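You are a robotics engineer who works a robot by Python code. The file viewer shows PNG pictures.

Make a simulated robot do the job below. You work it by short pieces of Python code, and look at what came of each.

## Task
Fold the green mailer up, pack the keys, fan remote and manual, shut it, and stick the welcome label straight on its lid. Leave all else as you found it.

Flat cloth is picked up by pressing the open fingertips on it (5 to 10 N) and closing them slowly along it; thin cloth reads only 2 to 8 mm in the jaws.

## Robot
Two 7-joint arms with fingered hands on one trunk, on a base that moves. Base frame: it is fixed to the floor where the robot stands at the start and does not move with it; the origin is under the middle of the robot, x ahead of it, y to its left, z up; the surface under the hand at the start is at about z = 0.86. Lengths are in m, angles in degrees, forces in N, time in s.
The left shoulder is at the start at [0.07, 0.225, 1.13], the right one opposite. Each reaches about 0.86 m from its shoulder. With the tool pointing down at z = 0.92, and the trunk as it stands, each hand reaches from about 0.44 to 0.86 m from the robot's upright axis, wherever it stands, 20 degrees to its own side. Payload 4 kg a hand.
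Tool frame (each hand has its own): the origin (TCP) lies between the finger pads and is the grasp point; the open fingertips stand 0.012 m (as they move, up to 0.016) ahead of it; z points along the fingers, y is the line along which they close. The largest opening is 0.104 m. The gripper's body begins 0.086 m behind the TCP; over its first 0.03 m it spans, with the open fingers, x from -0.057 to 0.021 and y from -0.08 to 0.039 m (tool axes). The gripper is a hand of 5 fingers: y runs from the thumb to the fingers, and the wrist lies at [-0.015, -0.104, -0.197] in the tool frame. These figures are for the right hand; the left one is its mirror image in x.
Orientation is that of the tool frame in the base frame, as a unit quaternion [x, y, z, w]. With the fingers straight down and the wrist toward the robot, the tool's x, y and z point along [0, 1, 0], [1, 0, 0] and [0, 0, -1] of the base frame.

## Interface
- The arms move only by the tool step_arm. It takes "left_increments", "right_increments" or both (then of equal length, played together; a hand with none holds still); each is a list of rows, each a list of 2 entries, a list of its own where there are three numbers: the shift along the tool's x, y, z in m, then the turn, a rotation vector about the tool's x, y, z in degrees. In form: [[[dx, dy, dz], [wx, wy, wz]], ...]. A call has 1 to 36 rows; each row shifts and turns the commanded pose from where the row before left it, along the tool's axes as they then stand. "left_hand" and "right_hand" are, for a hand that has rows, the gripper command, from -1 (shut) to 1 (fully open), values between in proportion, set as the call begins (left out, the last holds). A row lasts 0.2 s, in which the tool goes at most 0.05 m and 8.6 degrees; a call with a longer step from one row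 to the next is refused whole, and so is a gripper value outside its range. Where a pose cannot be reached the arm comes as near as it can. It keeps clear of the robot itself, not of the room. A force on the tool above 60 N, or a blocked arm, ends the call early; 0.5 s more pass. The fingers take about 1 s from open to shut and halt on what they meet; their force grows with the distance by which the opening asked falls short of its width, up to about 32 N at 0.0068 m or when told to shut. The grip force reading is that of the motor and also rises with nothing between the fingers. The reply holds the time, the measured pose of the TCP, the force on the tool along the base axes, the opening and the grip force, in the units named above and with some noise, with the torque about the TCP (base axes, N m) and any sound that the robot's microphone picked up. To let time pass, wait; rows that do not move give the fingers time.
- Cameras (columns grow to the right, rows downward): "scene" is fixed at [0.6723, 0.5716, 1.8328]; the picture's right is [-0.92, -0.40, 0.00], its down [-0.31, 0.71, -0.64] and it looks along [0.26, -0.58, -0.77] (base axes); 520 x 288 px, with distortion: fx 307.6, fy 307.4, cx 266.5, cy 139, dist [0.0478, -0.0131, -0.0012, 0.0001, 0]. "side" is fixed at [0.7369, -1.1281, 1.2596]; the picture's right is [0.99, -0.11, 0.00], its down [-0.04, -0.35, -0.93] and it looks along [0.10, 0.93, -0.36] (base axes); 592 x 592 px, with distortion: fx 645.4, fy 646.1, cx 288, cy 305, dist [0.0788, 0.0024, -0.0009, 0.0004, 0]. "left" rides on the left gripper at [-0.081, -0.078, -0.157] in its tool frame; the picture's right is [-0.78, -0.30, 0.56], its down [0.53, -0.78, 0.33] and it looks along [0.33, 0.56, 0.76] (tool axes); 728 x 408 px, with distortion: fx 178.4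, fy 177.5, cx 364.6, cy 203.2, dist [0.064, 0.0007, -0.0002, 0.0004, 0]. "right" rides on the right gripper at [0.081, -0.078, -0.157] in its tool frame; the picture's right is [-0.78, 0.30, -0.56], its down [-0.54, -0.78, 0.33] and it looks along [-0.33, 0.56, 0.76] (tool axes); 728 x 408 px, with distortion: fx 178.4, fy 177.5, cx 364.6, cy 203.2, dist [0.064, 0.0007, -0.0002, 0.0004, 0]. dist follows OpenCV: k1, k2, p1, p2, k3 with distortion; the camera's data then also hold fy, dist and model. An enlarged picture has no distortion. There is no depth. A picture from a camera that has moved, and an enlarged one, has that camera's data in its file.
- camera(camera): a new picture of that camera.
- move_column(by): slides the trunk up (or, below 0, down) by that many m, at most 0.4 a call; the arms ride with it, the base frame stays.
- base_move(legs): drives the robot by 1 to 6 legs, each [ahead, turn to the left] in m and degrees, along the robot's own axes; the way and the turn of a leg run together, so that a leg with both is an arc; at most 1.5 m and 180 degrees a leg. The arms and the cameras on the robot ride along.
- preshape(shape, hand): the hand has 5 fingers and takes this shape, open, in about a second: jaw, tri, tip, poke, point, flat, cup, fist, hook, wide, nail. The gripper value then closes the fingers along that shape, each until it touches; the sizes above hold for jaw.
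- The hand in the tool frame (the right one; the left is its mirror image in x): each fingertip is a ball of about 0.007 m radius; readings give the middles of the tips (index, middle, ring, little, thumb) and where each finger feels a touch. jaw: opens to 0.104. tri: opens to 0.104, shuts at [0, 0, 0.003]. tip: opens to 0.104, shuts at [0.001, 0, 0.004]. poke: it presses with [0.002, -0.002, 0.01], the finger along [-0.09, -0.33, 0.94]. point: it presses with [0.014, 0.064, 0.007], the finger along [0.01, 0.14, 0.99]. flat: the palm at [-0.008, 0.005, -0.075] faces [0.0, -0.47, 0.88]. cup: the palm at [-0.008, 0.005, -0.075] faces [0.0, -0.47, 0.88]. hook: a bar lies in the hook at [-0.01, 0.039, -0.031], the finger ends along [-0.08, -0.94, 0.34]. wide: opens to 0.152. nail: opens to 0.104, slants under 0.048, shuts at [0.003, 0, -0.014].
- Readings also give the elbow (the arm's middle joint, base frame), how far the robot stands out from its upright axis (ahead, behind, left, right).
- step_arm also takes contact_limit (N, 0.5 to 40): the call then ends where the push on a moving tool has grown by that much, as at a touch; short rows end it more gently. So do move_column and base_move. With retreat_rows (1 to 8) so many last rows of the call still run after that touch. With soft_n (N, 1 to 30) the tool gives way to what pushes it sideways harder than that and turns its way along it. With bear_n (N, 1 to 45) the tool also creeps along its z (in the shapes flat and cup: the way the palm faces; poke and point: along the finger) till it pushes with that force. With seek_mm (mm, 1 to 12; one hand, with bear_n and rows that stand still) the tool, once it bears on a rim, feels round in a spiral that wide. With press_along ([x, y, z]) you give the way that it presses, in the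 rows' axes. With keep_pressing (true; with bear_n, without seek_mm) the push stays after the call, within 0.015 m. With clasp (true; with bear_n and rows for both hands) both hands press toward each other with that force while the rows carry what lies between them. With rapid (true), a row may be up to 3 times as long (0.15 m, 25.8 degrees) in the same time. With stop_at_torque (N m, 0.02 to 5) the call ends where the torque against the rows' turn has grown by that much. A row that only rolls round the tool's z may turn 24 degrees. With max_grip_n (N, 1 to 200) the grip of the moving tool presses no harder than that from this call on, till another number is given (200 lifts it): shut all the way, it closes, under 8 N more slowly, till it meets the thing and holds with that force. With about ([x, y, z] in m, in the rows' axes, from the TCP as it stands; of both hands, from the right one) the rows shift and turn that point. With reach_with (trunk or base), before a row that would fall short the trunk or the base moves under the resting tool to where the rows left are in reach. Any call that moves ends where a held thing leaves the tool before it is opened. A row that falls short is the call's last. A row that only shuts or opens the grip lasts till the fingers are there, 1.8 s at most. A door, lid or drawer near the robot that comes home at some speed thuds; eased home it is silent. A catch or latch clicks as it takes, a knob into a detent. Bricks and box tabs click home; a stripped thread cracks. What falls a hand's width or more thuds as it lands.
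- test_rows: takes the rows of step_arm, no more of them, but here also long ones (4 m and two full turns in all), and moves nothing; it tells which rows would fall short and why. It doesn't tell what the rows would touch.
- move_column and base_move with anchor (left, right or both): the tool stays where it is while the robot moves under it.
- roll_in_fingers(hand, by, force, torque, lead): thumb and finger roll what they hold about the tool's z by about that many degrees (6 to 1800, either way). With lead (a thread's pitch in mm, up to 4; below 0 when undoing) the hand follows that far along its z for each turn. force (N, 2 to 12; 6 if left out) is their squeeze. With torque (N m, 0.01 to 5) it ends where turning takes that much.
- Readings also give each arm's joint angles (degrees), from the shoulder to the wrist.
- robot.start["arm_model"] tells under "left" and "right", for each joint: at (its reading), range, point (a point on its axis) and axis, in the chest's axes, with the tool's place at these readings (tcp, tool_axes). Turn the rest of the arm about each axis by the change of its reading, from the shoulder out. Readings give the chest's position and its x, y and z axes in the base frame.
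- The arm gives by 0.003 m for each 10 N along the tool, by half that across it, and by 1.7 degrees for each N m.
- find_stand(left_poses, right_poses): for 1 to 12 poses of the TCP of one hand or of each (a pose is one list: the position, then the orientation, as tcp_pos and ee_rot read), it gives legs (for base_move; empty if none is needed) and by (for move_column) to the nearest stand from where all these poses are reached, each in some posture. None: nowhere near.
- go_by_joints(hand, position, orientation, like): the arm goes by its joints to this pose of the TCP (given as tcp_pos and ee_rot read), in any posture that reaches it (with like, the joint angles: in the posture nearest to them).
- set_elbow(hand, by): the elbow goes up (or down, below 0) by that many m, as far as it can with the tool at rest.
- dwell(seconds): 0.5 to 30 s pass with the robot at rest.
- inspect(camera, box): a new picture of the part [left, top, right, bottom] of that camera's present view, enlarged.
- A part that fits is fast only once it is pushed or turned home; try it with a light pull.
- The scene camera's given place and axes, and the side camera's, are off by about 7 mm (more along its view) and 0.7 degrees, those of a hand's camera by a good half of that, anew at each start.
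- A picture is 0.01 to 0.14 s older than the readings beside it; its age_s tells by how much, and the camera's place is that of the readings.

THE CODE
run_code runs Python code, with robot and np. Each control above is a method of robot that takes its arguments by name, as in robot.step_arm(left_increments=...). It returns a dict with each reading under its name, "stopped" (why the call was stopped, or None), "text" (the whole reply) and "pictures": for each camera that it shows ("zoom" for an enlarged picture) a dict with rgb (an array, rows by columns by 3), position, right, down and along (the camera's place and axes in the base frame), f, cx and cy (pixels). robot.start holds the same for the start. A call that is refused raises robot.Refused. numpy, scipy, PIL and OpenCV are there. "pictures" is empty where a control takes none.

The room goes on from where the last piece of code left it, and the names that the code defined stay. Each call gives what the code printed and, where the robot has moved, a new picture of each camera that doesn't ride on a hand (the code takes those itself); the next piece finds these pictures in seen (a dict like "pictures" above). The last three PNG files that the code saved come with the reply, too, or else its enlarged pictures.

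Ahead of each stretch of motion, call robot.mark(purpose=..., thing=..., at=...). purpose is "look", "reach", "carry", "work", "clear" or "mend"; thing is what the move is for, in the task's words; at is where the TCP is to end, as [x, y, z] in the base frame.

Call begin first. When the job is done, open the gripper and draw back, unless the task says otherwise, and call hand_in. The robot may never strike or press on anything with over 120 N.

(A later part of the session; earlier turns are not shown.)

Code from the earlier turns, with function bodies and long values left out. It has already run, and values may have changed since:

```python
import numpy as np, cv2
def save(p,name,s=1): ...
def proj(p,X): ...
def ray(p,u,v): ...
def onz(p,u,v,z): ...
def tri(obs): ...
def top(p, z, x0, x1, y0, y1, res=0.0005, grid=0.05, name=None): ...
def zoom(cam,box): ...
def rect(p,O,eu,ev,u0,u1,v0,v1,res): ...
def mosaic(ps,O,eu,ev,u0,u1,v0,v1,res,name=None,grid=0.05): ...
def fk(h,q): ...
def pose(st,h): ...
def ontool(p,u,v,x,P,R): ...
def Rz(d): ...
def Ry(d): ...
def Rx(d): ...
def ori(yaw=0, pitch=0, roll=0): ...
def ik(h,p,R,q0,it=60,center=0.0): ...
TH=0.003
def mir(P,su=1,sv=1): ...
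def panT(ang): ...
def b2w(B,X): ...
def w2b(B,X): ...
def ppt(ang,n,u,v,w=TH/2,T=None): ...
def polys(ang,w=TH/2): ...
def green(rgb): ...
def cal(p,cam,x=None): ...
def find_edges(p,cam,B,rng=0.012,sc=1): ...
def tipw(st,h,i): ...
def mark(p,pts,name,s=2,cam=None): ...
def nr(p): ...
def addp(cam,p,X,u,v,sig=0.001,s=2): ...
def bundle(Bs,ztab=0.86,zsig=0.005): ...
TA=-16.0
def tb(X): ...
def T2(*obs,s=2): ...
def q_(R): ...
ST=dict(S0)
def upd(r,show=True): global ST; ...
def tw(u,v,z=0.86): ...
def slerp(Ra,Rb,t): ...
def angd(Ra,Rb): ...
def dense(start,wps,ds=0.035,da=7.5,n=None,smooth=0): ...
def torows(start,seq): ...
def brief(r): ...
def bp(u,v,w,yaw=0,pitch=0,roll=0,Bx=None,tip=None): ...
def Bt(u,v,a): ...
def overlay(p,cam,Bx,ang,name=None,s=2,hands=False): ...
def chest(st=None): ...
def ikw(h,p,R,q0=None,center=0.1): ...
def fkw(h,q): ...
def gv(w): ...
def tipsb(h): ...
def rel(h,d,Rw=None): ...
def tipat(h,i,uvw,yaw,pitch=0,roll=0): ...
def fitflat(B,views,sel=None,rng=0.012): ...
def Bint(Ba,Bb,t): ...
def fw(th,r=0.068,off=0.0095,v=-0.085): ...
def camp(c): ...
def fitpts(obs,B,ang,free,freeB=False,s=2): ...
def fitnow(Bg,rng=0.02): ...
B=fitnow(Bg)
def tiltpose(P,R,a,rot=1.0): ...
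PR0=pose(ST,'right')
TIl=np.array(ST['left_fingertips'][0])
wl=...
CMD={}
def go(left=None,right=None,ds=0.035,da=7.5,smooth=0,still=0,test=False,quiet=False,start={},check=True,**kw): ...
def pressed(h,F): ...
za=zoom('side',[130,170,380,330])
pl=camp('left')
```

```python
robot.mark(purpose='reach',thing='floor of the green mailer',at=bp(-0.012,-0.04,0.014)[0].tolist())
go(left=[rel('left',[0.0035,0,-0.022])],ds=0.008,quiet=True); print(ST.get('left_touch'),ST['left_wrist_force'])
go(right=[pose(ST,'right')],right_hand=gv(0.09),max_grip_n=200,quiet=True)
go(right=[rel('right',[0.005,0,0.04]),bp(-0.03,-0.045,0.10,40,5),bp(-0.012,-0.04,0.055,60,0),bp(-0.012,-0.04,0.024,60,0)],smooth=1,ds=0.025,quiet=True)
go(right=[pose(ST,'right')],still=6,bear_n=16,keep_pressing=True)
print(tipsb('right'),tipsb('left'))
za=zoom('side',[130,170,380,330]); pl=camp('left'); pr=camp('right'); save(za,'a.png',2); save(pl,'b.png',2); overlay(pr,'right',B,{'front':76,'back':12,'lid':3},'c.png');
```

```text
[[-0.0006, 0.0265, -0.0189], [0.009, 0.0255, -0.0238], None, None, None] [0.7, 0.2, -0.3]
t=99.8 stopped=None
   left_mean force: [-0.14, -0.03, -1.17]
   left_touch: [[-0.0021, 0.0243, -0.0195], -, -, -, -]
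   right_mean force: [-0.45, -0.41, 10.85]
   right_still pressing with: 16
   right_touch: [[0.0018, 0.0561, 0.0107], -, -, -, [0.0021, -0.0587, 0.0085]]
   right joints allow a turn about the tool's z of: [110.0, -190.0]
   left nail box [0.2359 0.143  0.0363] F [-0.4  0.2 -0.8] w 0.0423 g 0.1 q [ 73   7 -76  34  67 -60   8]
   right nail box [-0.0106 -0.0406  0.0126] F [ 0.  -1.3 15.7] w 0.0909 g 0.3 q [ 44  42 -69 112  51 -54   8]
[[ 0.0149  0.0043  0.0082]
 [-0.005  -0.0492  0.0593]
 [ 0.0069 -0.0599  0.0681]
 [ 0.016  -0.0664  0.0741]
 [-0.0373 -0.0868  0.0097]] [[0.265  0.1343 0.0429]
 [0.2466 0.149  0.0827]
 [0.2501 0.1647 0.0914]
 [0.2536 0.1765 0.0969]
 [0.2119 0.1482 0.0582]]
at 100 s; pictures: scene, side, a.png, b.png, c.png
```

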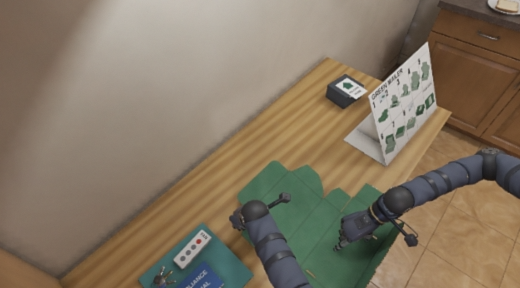

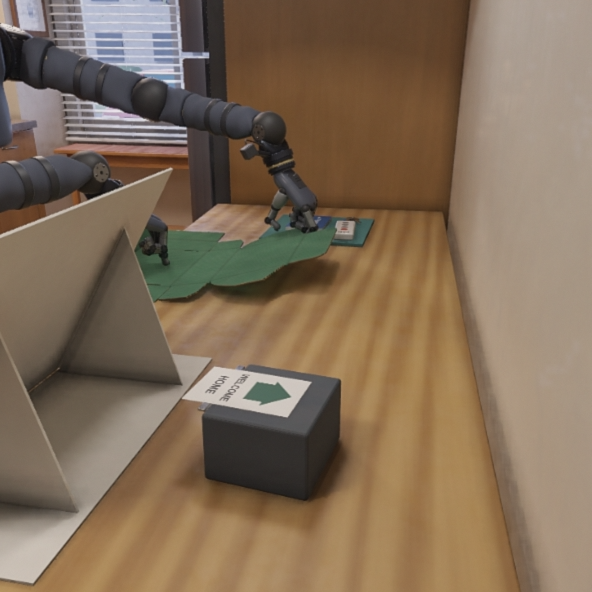

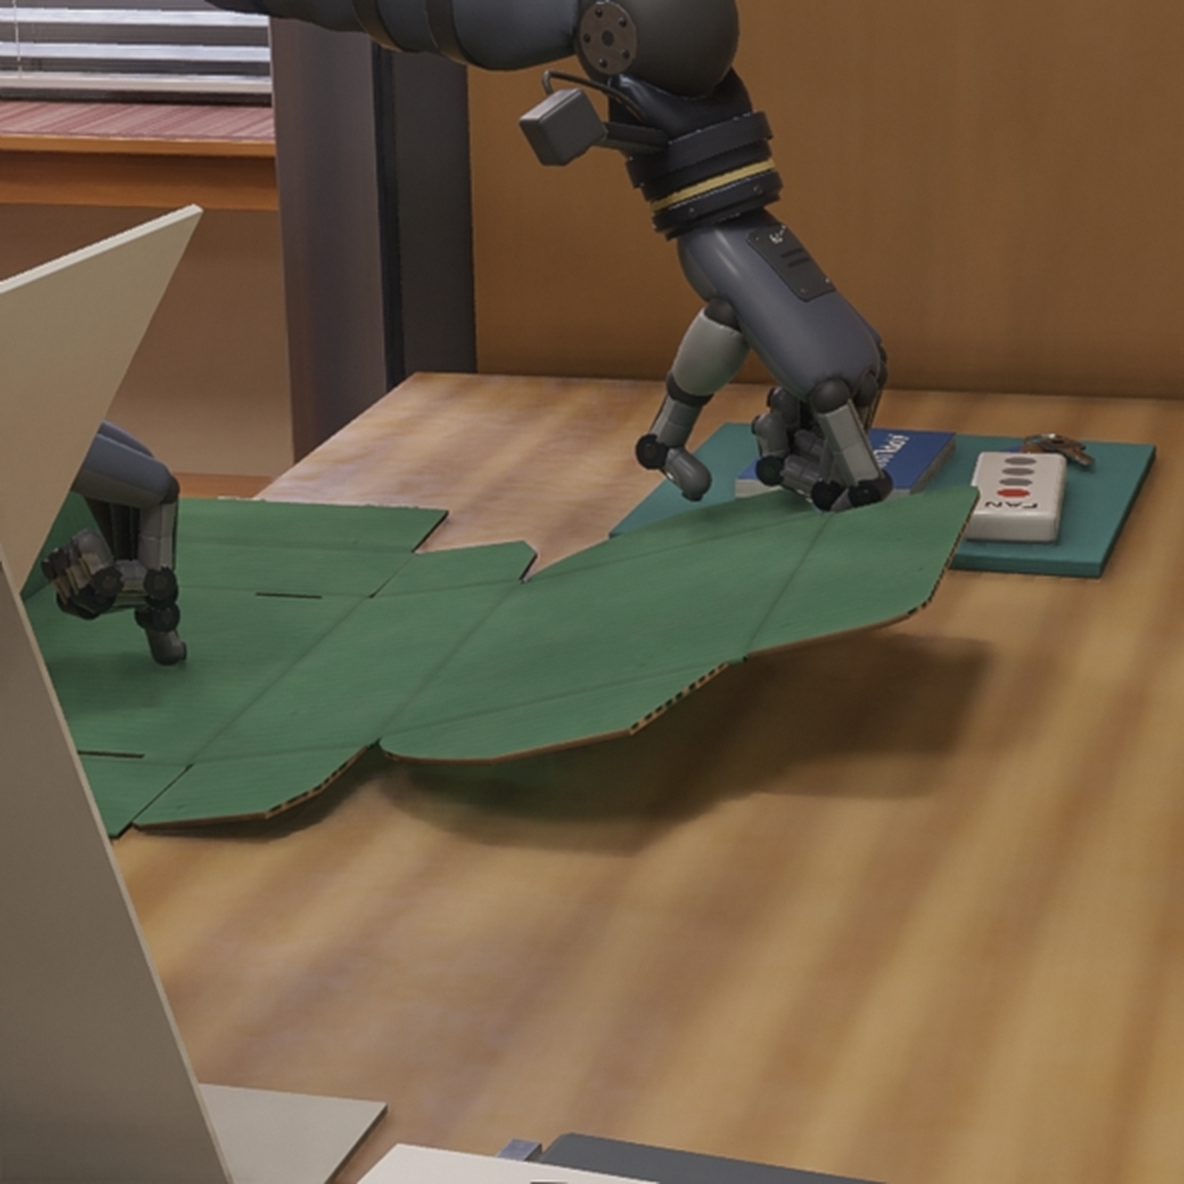

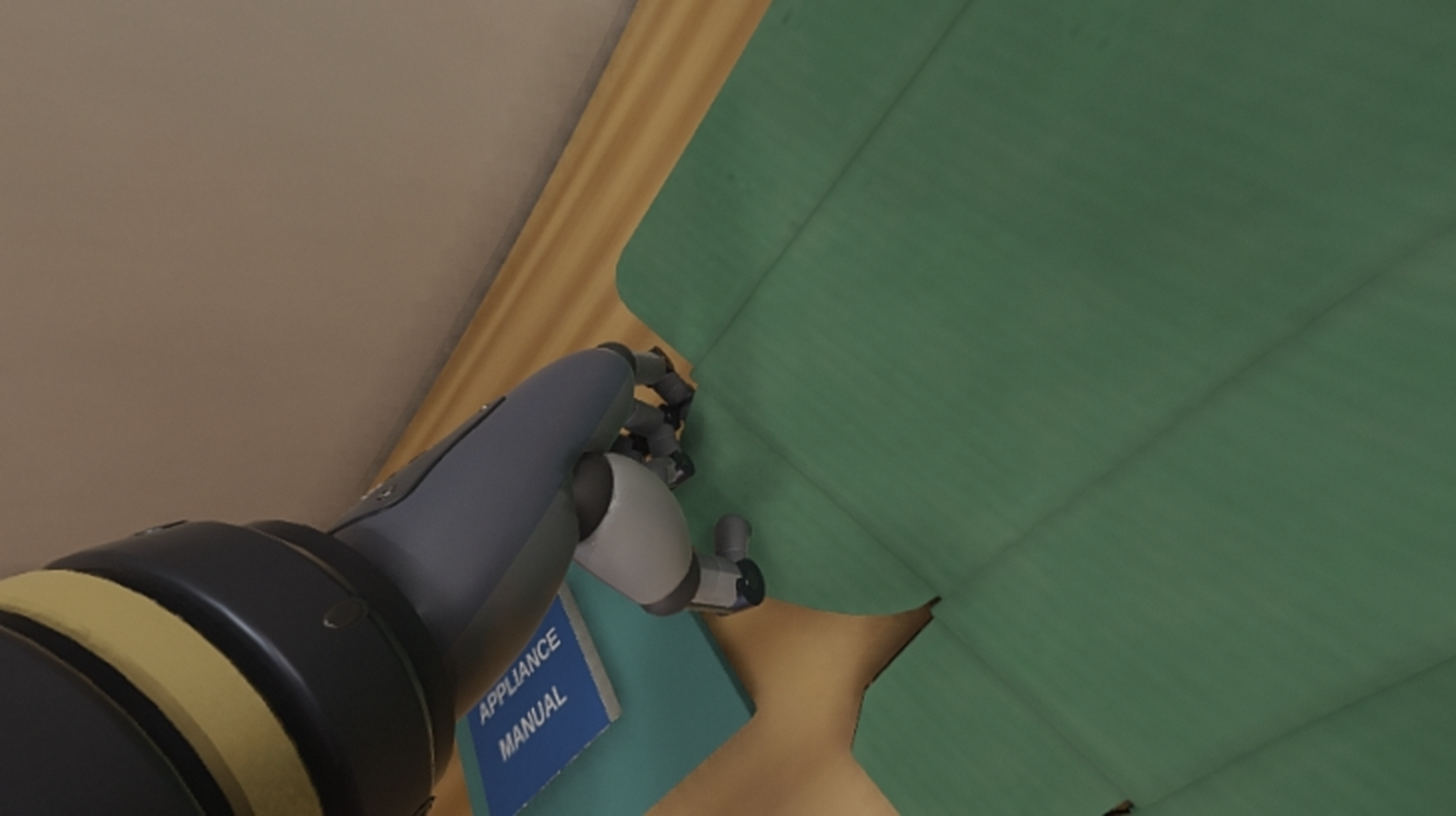

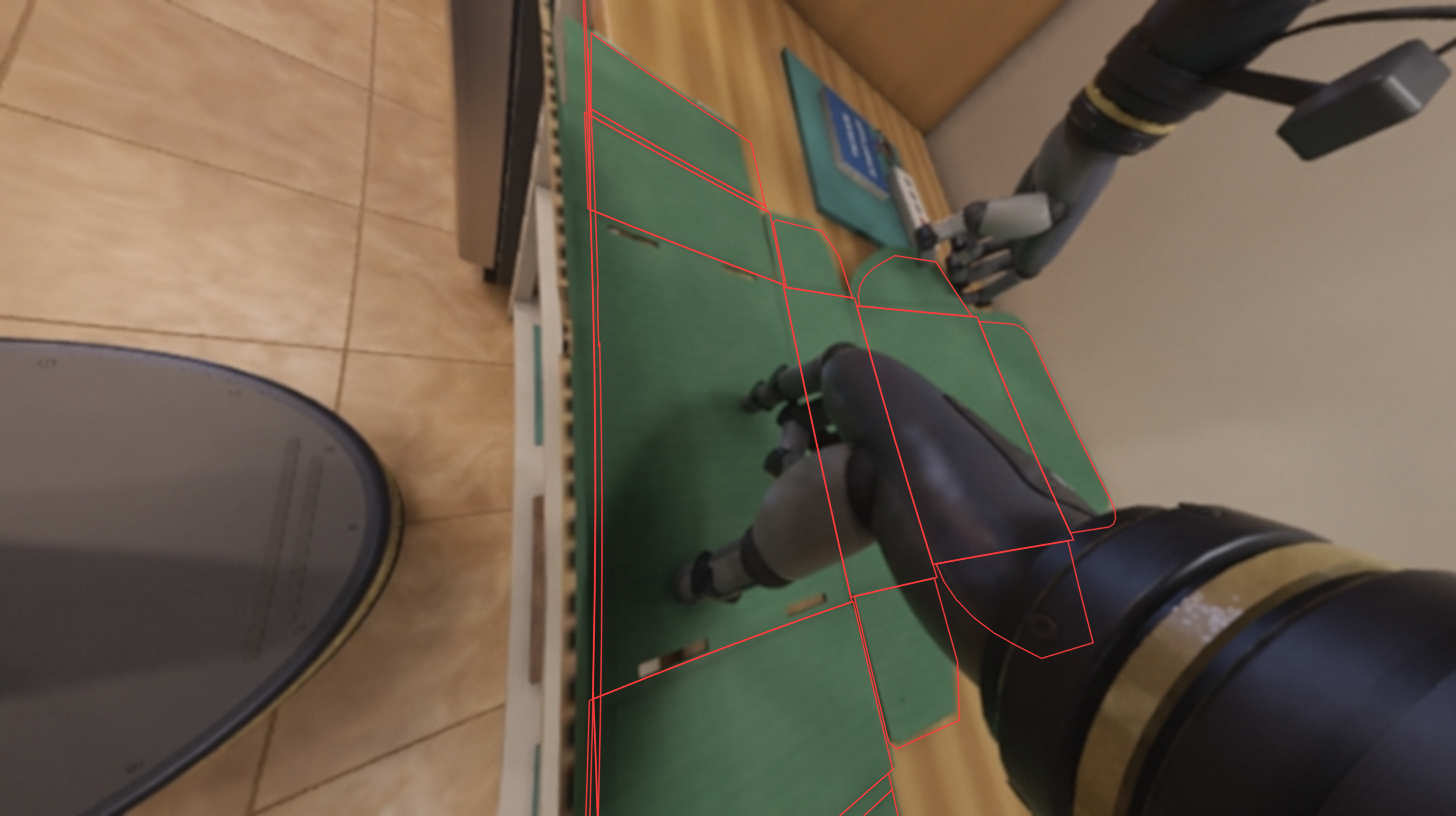

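```python
obs=[('right',pr,(673,660),'floor',-0.0405,-0.1128,TH),('right',pr,(806,604),'floor',0.0405,-0.1128,TH),('right',pr,(634,236),'floor',-0.0405,0.1128,TH),('right',pr,(740,271),'floor',0.0405,0.1128,TH),
('side',za,(190,766),'floor',0.0785,-0.1165,TH),('side',za,(373,596),'floor',0.0785,0.1165,TH),('side',za,(745,657),'lid',0.302,-0.1083,TH),('side',za,(633,728),'duR',0.2725,-0.1743,TH),('side',za,(268,813),'beR',0.1335,-0.1888,TH),('side',za,(447,511),'inL',0.0712,0.275,TH),('side',za,(289,595),'floor',0.0405,0.1128,TH),
('left',pl,(694,372),'lid',0.302,0.1083,TH),('left',pl,(940,598),'back',0.1525,0.1095,TH),('left',pl,(1130,803),'floor',0.0785,0.1165,TH)]
ANG,B=fitpts(obs,B,{'front':76,'back':12,'lid':3},['back','lid'],freeB=True)
print(tb(B[:3]),B[3]-TA)
def local(n,X,ang=None):
    R,t=panT(ang or ANG)[n]; return R.T@(np.asarray(X)-t)
print(tipsb('left')[0],local('duL',tipsb('left')[0]))
```

```text
{'back': np.float64(8.7), 'lid': np.float64(6.9)} [  0.6043   0.1561   0.86   -16.8337] res mm [0.3 1.5 0.8 1.9 1.8 1.2 0.8 1.1 1.6 1.4 0.3 3.6 0.8 0.4]
[0.5379 0.3166 0.86  ] -0.833738810083311
[0.2775 0.1272 0.0429] [ 0.2818  0.1272 -0.0037]
at 100 s; pictures: none, as the robot has not moved
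```

```python
def lidpt(th,be,s=0.281,v=0.127,off=-0.007): return ppt({'back':th,'lid':be,'duL':2},'duL',s,v,off)
robot.mark(purpose='work',thing='rear wall of the green mailer',at=b2w(B,lidpt(90,18)).tolist())
wl=[bp(*lidpt(th,be),-13,pt,tip=TIl) for th,be,pt in ((10,8,-13),(14,11,-7),(19,13,0),(25,15,6),(32,16,12))]
go(left=wl,ds=0.015,still=3)
print(tipsb('left')[0])
za=zoom('side',[120,110,340,330]); pl=camp('left'); overlay(za,'side',B,{'front':76,'back':32,'lid':16},'a.png'); save(pl,'b.png',2)
```

```text
t=102.6 stopped=None
   left_mean force: [0.68, 0.53, -1.24]
   left_touch: [[-0.0015, 0.0243, -0.017], [0.0102, 0.0208, -0.0231], -, -, -]
   right_mean force: [0.27, 0.24, 14.18]
   right_still pressing with: 16
   right_touch: [[0.0037, 0.053, 0.011], -, -, -, [0.0031, -0.0535, 0.0103]]
   left joints allow a turn about the tool's z of: [110.0, -130.0]
   left nail box [0.2105 0.1346 0.1128] F [ 0.9  1.  -2.7] w 0.042 g 0.0 q [ 67  32 -76  88  36 -55  50]
   right nail box [-0.0044 -0.0375  0.013 ] F [ 0.4  1.  14.6] w 0.088 g 0.8 q [ 44  42 -69 112  51 -54   9]
[0.234  0.1285 0.1322]
at 103 s; pictures: scene, side, a.png, b.png
```

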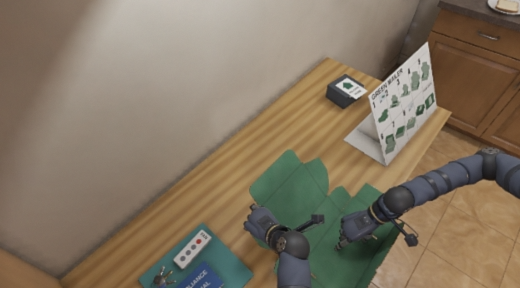

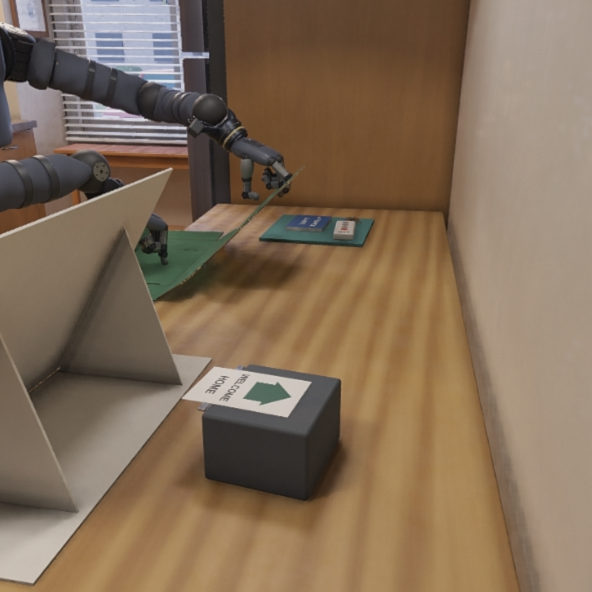

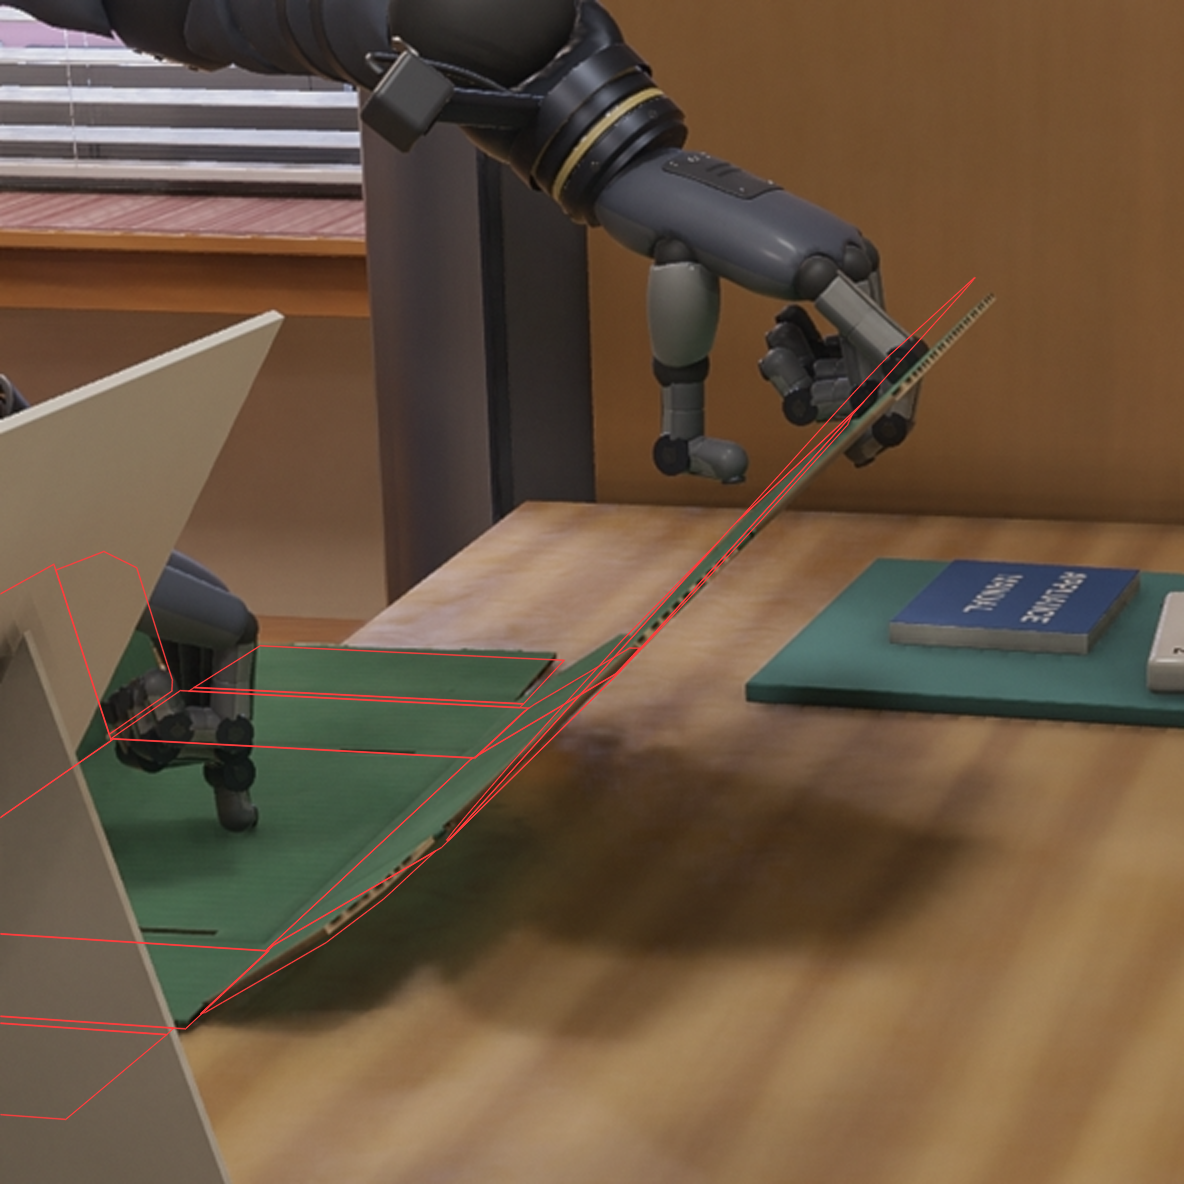

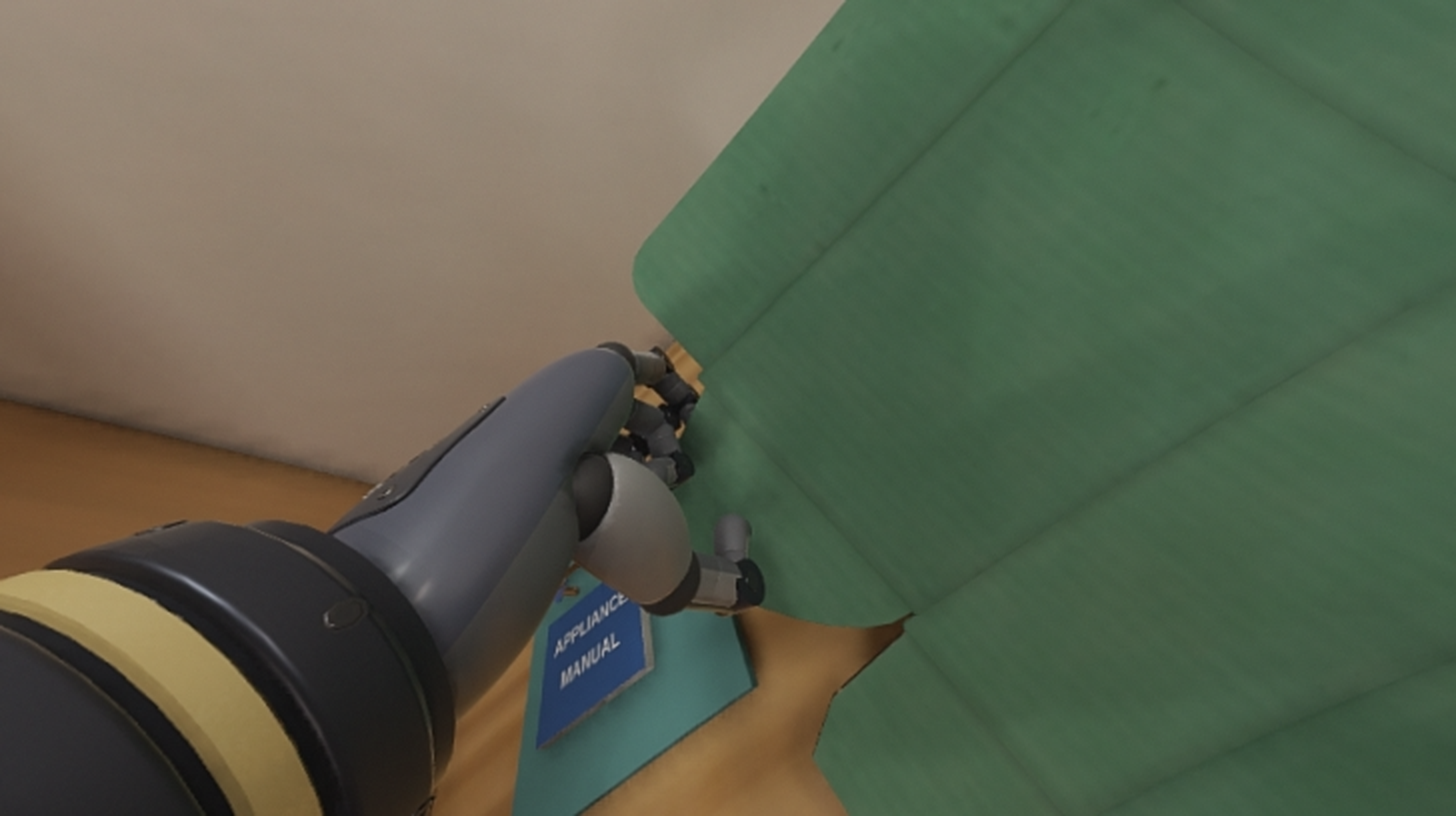

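```python
wl=[bp(*lidpt(th,9,s=0.2808,v=0.129),-13,pt,tip=TIl) for th,pt in ((42,11),(52,8),(62,5),(72,3),(82,0),(90,0))]
go(left=wl,ds=0.02,still=3)
print(tipsb('left')[0])
za=zoom('side',[80,90,300,310]); pr=camp('right'); overlay(za,'side',B,{'front':76,'back':90,'lid':9},'a.png'); overlay(pr,'right',B,{'front':76,'back':90,'lid':9},'b.png');
```

```text
t=106.7 stopped=None
   left_mean force: [1.12, 0.0, -0.38]
   left_touch: [[-0.0033, 0.0226, -0.0124], -, -, -, -]
   right_mean force: [1.15, 2.33, 15.65]
   right_still pressing with: 16
   right_touch: [[0.0019, 0.0532, 0.0107], -, -, -, [0.0026, -0.0546, 0.0113]]
   left joints allow a turn about the tool's z of: [220.0, -140.0]
   left nail box [0.0378 0.1365 0.1896] F [0.9 0.5 0.2] w 0.042 g 0.0 q [ 74  44 -73 122  51 -82  60]
   right nail box [-0.0037 -0.0368  0.0139] F [ 0.8  1.9 16.3] w 0.0894 g 0.6 q [ 45  42 -69 112  51 -54   8]
[0.0645 0.1294 0.2039]
at 107 s; pictures: scene, side, a.png, b.png
```

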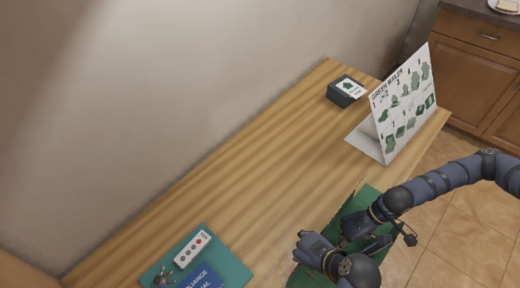

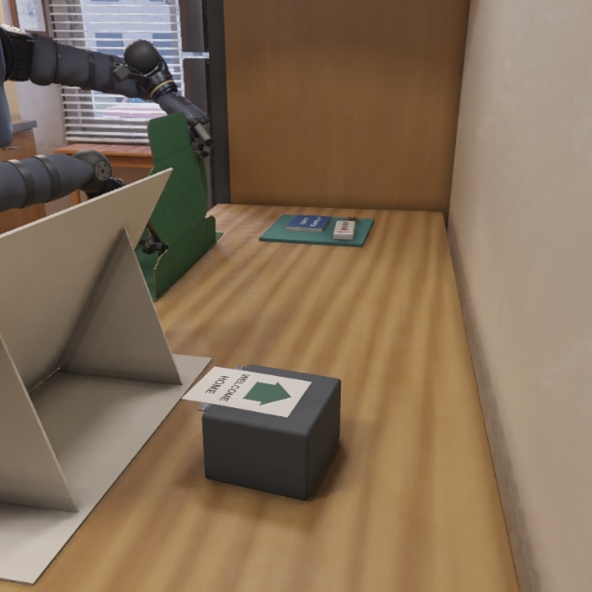

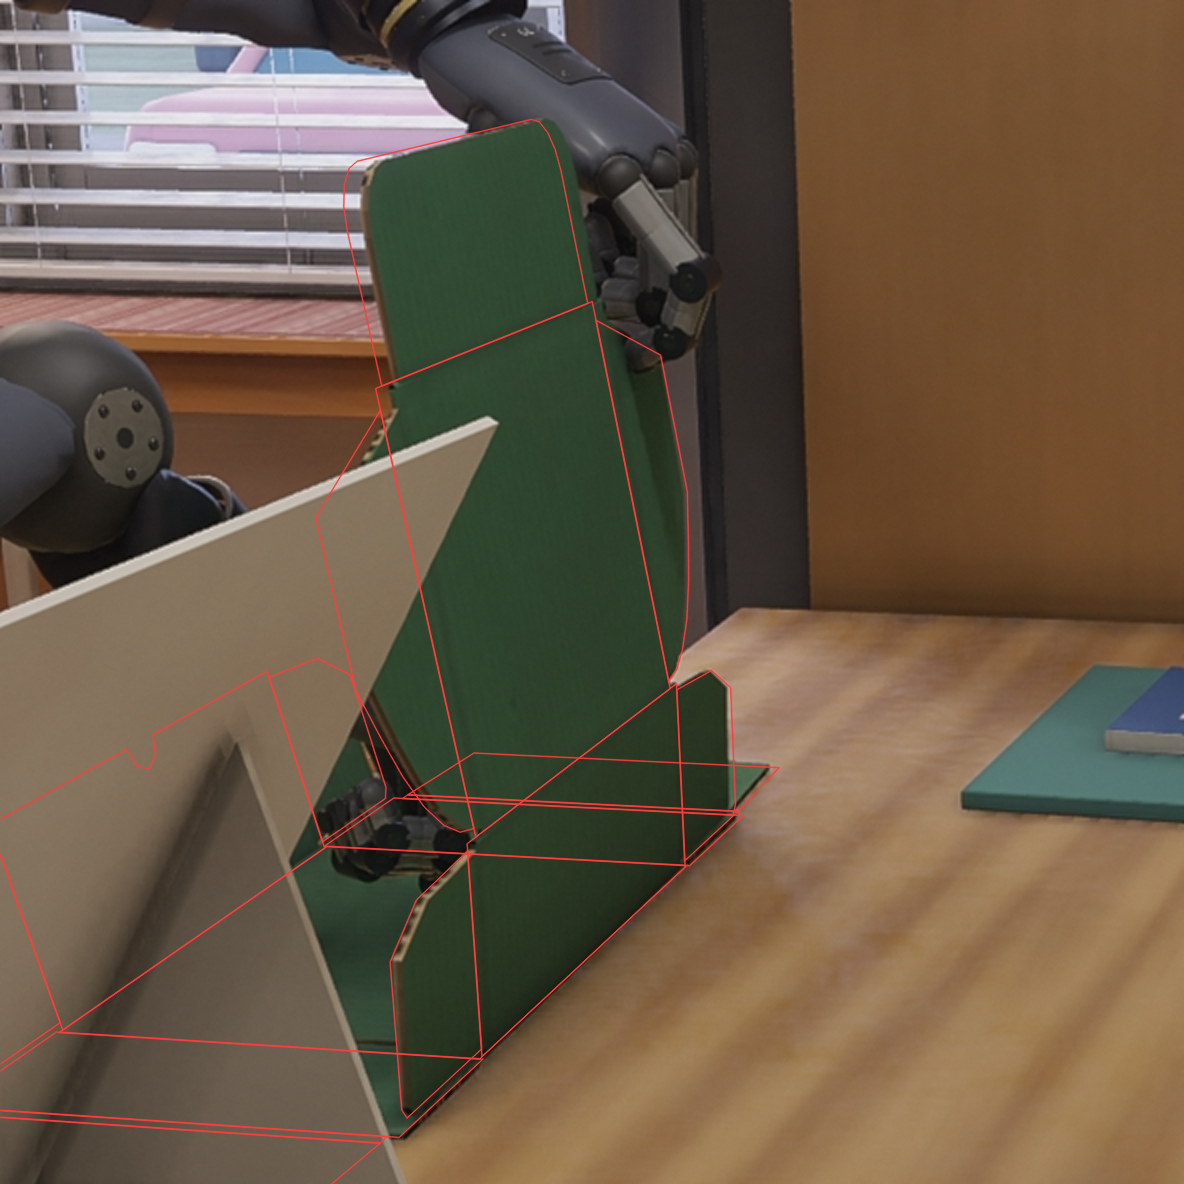

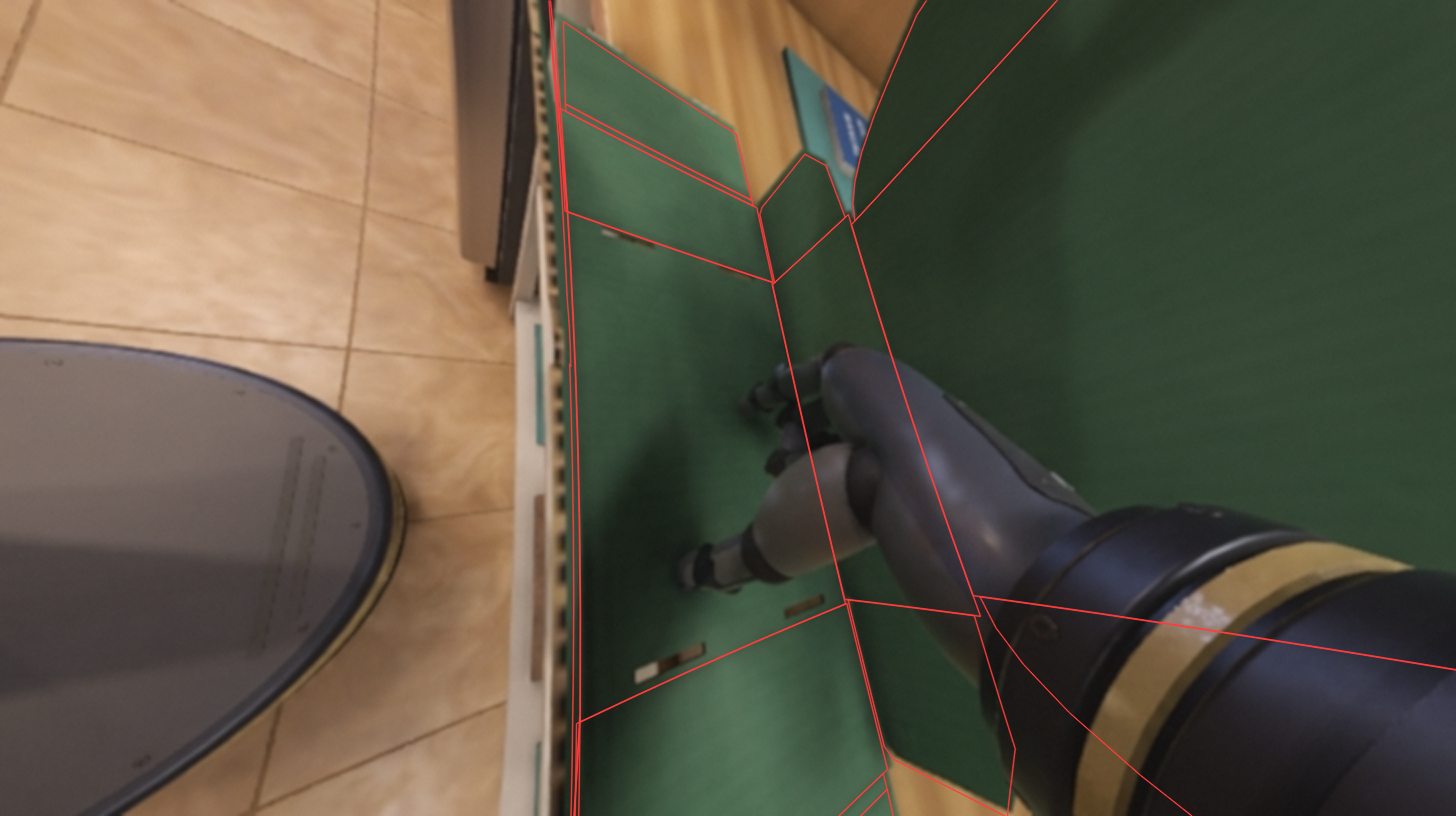

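```python
wl=[bp(*lidpt(th,be,s=0.2808,v=0.129),-13,pt,tip=TIl) for th,be,pt in ((78,6,0),(64,4,0),(50,3,0),(38,2,0))]
go(left=wl,ds=0.03,still=3)
za=zoom('side',[120,110,340,330]); overlay(za,'side',B,{'front':76,'back':38,'lid':2},'a.png')
robot.mark(purpose='reach',thing='right side panel of the green mailer',at=bp(0.017,-0.243,0.014)[0].tolist())
go(right=[rel('right',[0,0,0.02]),bp(0.005,-0.12,0.05,45,0),bp(0.017,-0.235,0.04,15,0),bp(0.017,-0.243,0.021,15,0)],start={'right':pressed('right',16)},smooth=1,ds=0.03,right_hand=gv(0.082))
go(right=[pose(ST,'right')],still=6,bear_n=26,keep_pressing=True)
print(tipsb('right'))
pl=camp('left'); save(pl,'b.png',2)
```

```text
t=109.0 stopped=None
   left_mean force: [0.71, -0.24, -0.41]
   right_mean force: [1.47, 2.57, 15.6]
   right_still pressing with: 16
   right_touch: [[0.0026, 0.0546, 0.0112], -, -, -, [0.0029, -0.0548, 0.0112]]
   left joints allow a turn about the tool's z of: [80.0, -100.0]
   left nail box [0.213  0.1393 0.1113] F [-0.5  0.4 -0.4] w 0.0421 g 0.0 q [ 72  28 -76  78  51 -61  39]
   right nail box [-0.0037 -0.0369  0.0138] F [ 0.9  3.1 16. ] w 0.0894 g 0.3 q [ 45  42 -69 112  51 -54   8]
t=109.9 stopped=stopped in row 3 (right hand): the held thing left the tool; the commanded pose is now the measured one
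   right joints allow a turn about the tool's z of: [80.0, -190.0]
   stopped in row 3 (right hand): the held thing left the tool; the commanded pose is now the measured one
   left nail box [0.2158 0.139  0.1107] F [ 1.4  0.8 -0.2] w 0.0421 g 0.2 q [ 72  28 -76  78  51 -61  39]
   right nail box [-0.0051 -0.0417  0.0305] F [-0.6  0.2 -1.6] w 0.0824 g 0.1 q [ 46  44 -68 115  52 -56  10]
t=111.9 stopped=None
   left_mean force: [0.14, 0.25, -0.08]
   right_mean force: [-0.67, -0.83, 11.9]
   right_still pressing with: 26
   right_touch: [[0.0031, 0.0526, 0.0115], -, -, -, [0.0028, -0.0582, 0.0106]]
   right joints allow a turn about the tool's z of: [110.0, -190.0]
   left nail box [0.2105 0.138  0.1125] F [1.3 0.1 0.4] w 0.0421 g 0.1 q [ 72  28 -76  78  51 -61  39]
   right nail box [-0.0042 -0.0416  0.0138] F [-1.4 -3.  27. ] w 0.0822 g 0.2 q [ 44  43 -68 112  50 -54   8]
[[ 0.0198 -0.0024  0.0105]
 [ 0.0007 -0.05    0.0605]
 [ 0.0128 -0.0611  0.0698]
 [ 0.0208 -0.0697  0.0762]
 [-0.0308 -0.0856  0.0109]]
at 112 s; pictures: scene, side, a.png, b.png
```

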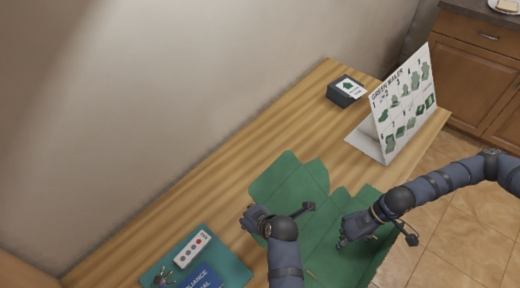

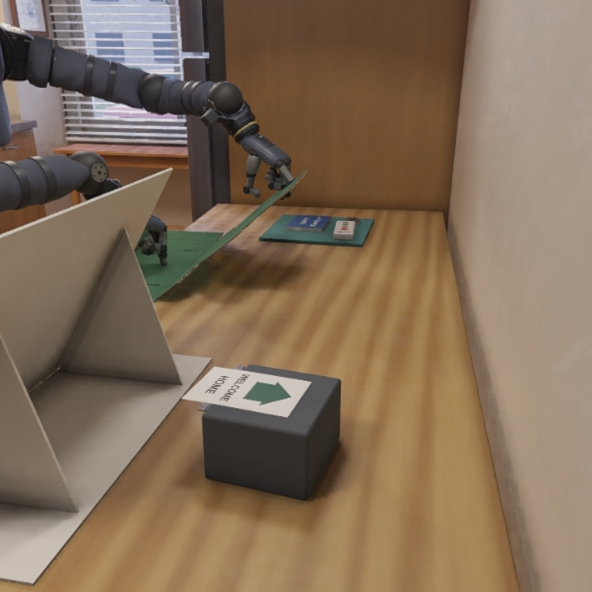

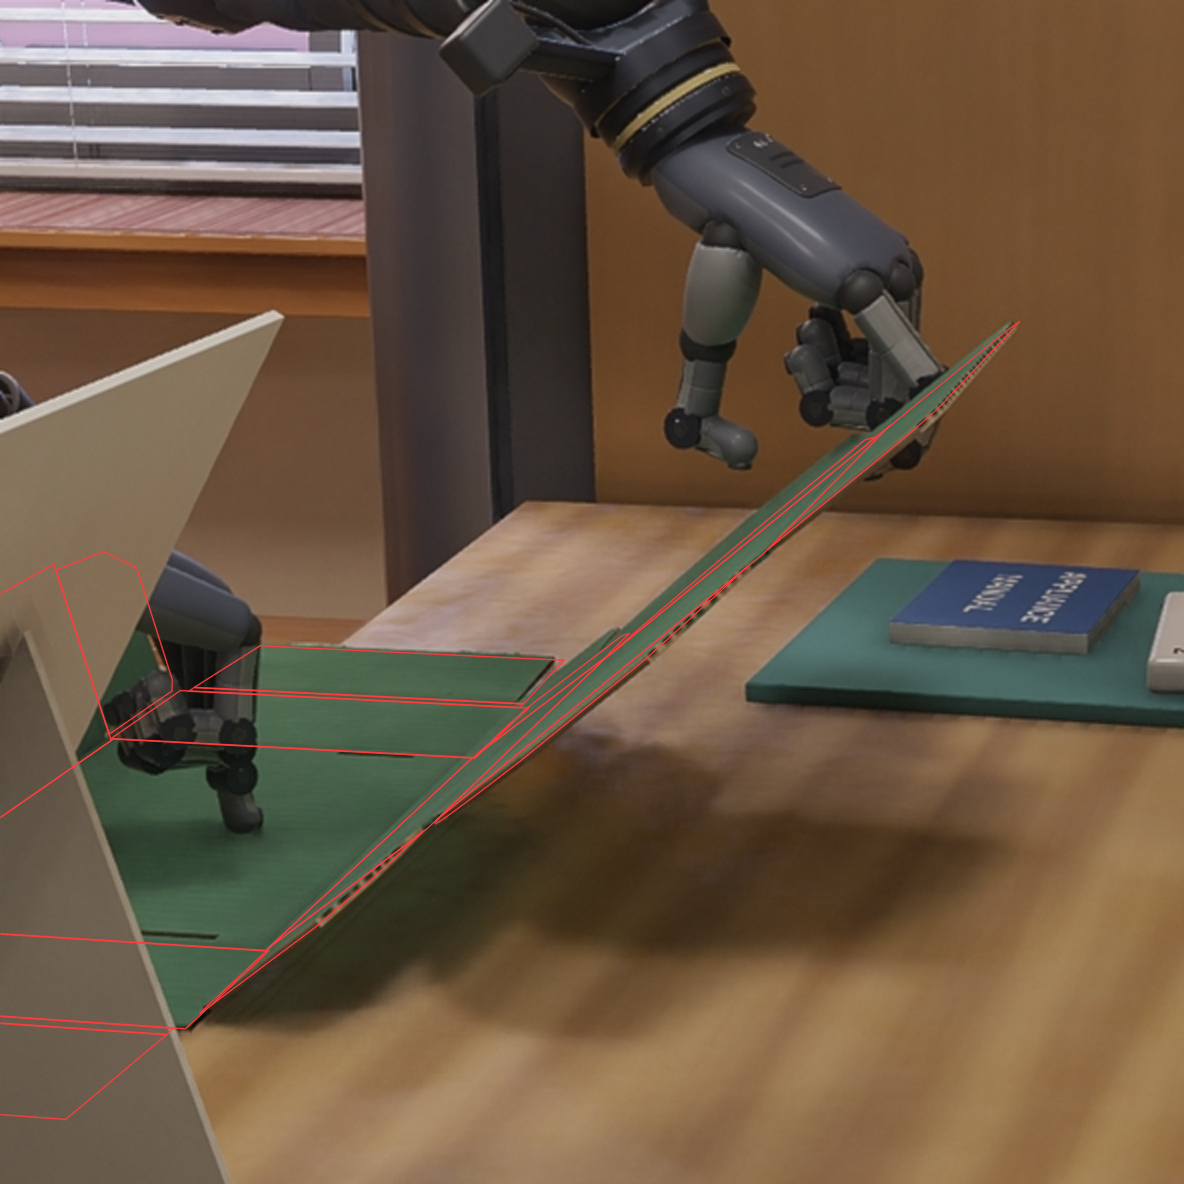

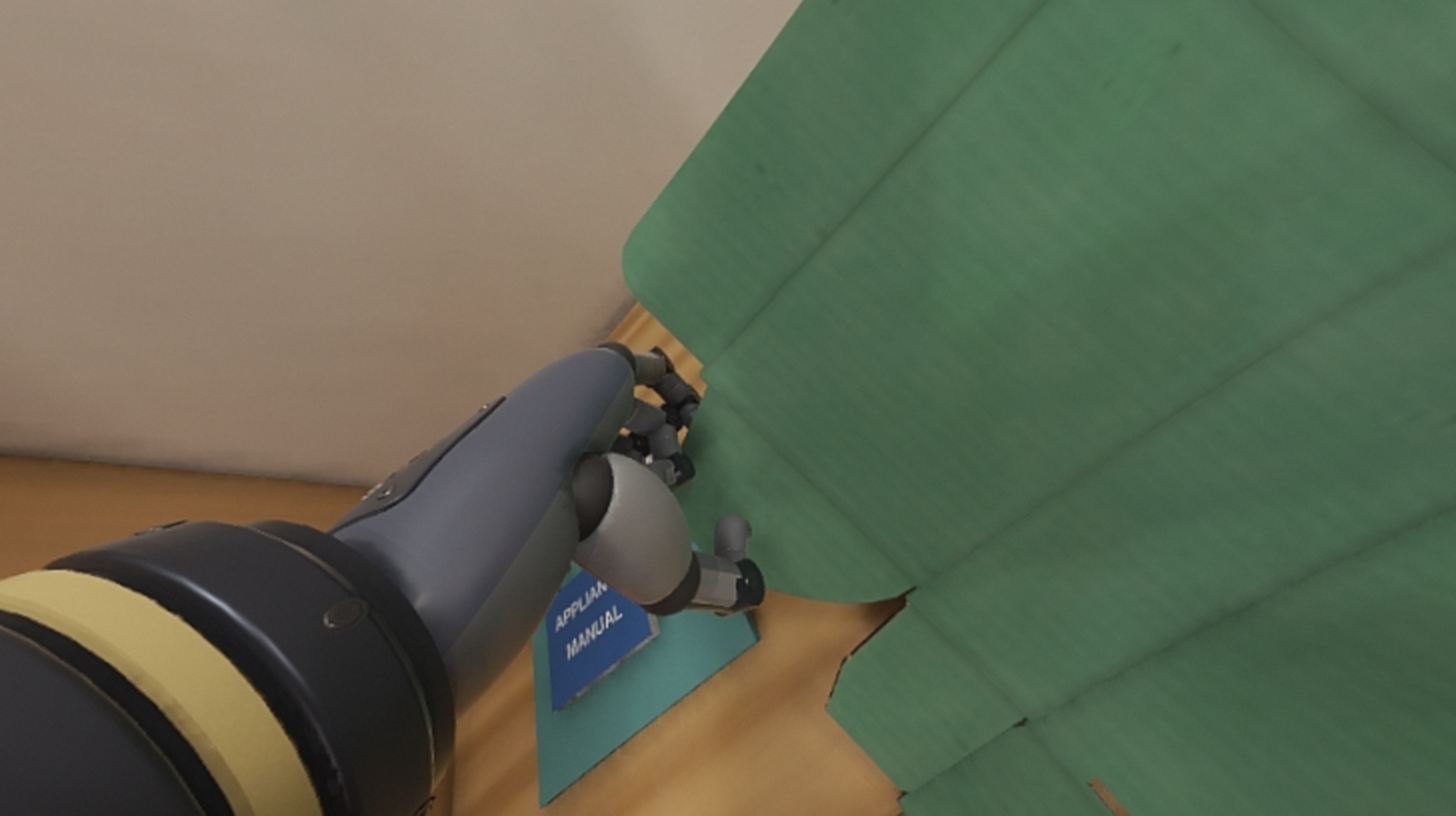

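```python
_go=go
def go(*a,ok=False,**k):
    r=_go(*a,**k)
    if not k.get('test') and ((r['stopped'] and not ok and 'contact_limit' not in k) or 'out of reach' in r['text']):
        if k.get('quiet'): brief(r)
        raise RuntimeError('stopped: %s'%r['stopped'])
    return r
go(right=[rel('right',[0,0,0.02]),bp(0.005,-0.12,0.05,45,0),bp(0.018,-0.238,0.04,18,0),bp(0.018,-0.245,0.021,18,0)],start={'right':pressed('right',26)},smooth=1,ds=0.03,right_hand=gv(0.089))
go(right=[pose(ST,'right')],still=7,bear_n=26,keep_pressing=True)
print(tipsb('right'))
pl=camp('left'); pr=camp('right'); save(pl,'a.png',2); overlay(pr,'right',B,{'front':76,'back':40,'lid':0},'b.png');
za=zoom('side',[120,110,340,330]); overlay(za,'side',B,{'front':76,'back':40,'lid':0},'c.png');
```

```text
t=114.2 stopped=None
   right joints allow a turn about the tool's z of: [80.0, -200.0]
   left nail box [0.2139 0.1373 0.112 ] F [ 0.4  1.2 -0.4] w 0.0421 g 0.0 q [ 72  28 -76  78  51 -61  39]
   right nail box [ 0.0162 -0.2474  0.0249] F [ 0.8 -0.3  1. ] w 0.0888 g 0.1 q [ 31  68 -55 119  40 -51  40]
t=116.3 stopped=None
   left_mean force: [0.19, -0.08, -0.18]
   right_mean force: [-1.78, -0.42, 16.42]
   right_still pressing with: 26
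   right_touch: [[0.0024, 0.0546, 0.01], -, -, -, [0.0022, -0.0588, 0.0091]]
   right joints allow a turn about the tool's z of: [80.0, -200.0]
   left nail box [0.2117 0.1397 0.1127] F [ 0.3 -0.9  0.2] w 0.0421 g 0.1 q [ 72  28 -76  78  51 -61  39]
   right nail box [ 0.0193 -0.2441  0.0124] F [-1.8 -0.7 24.8] w 0.0906 g 10.2 q [ 30  67 -56 117  37 -48  41]
[[ 0.068  -0.2293  0.0077]
 [ 0.0184 -0.2532  0.0619]
 [ 0.0197 -0.2698  0.0704]
 [ 0.0208 -0.2809  0.0763]
 [-0.0306 -0.2611  0.0089]]
at 116 s; pictures: scene, side, a.png, b.png, c.png
```

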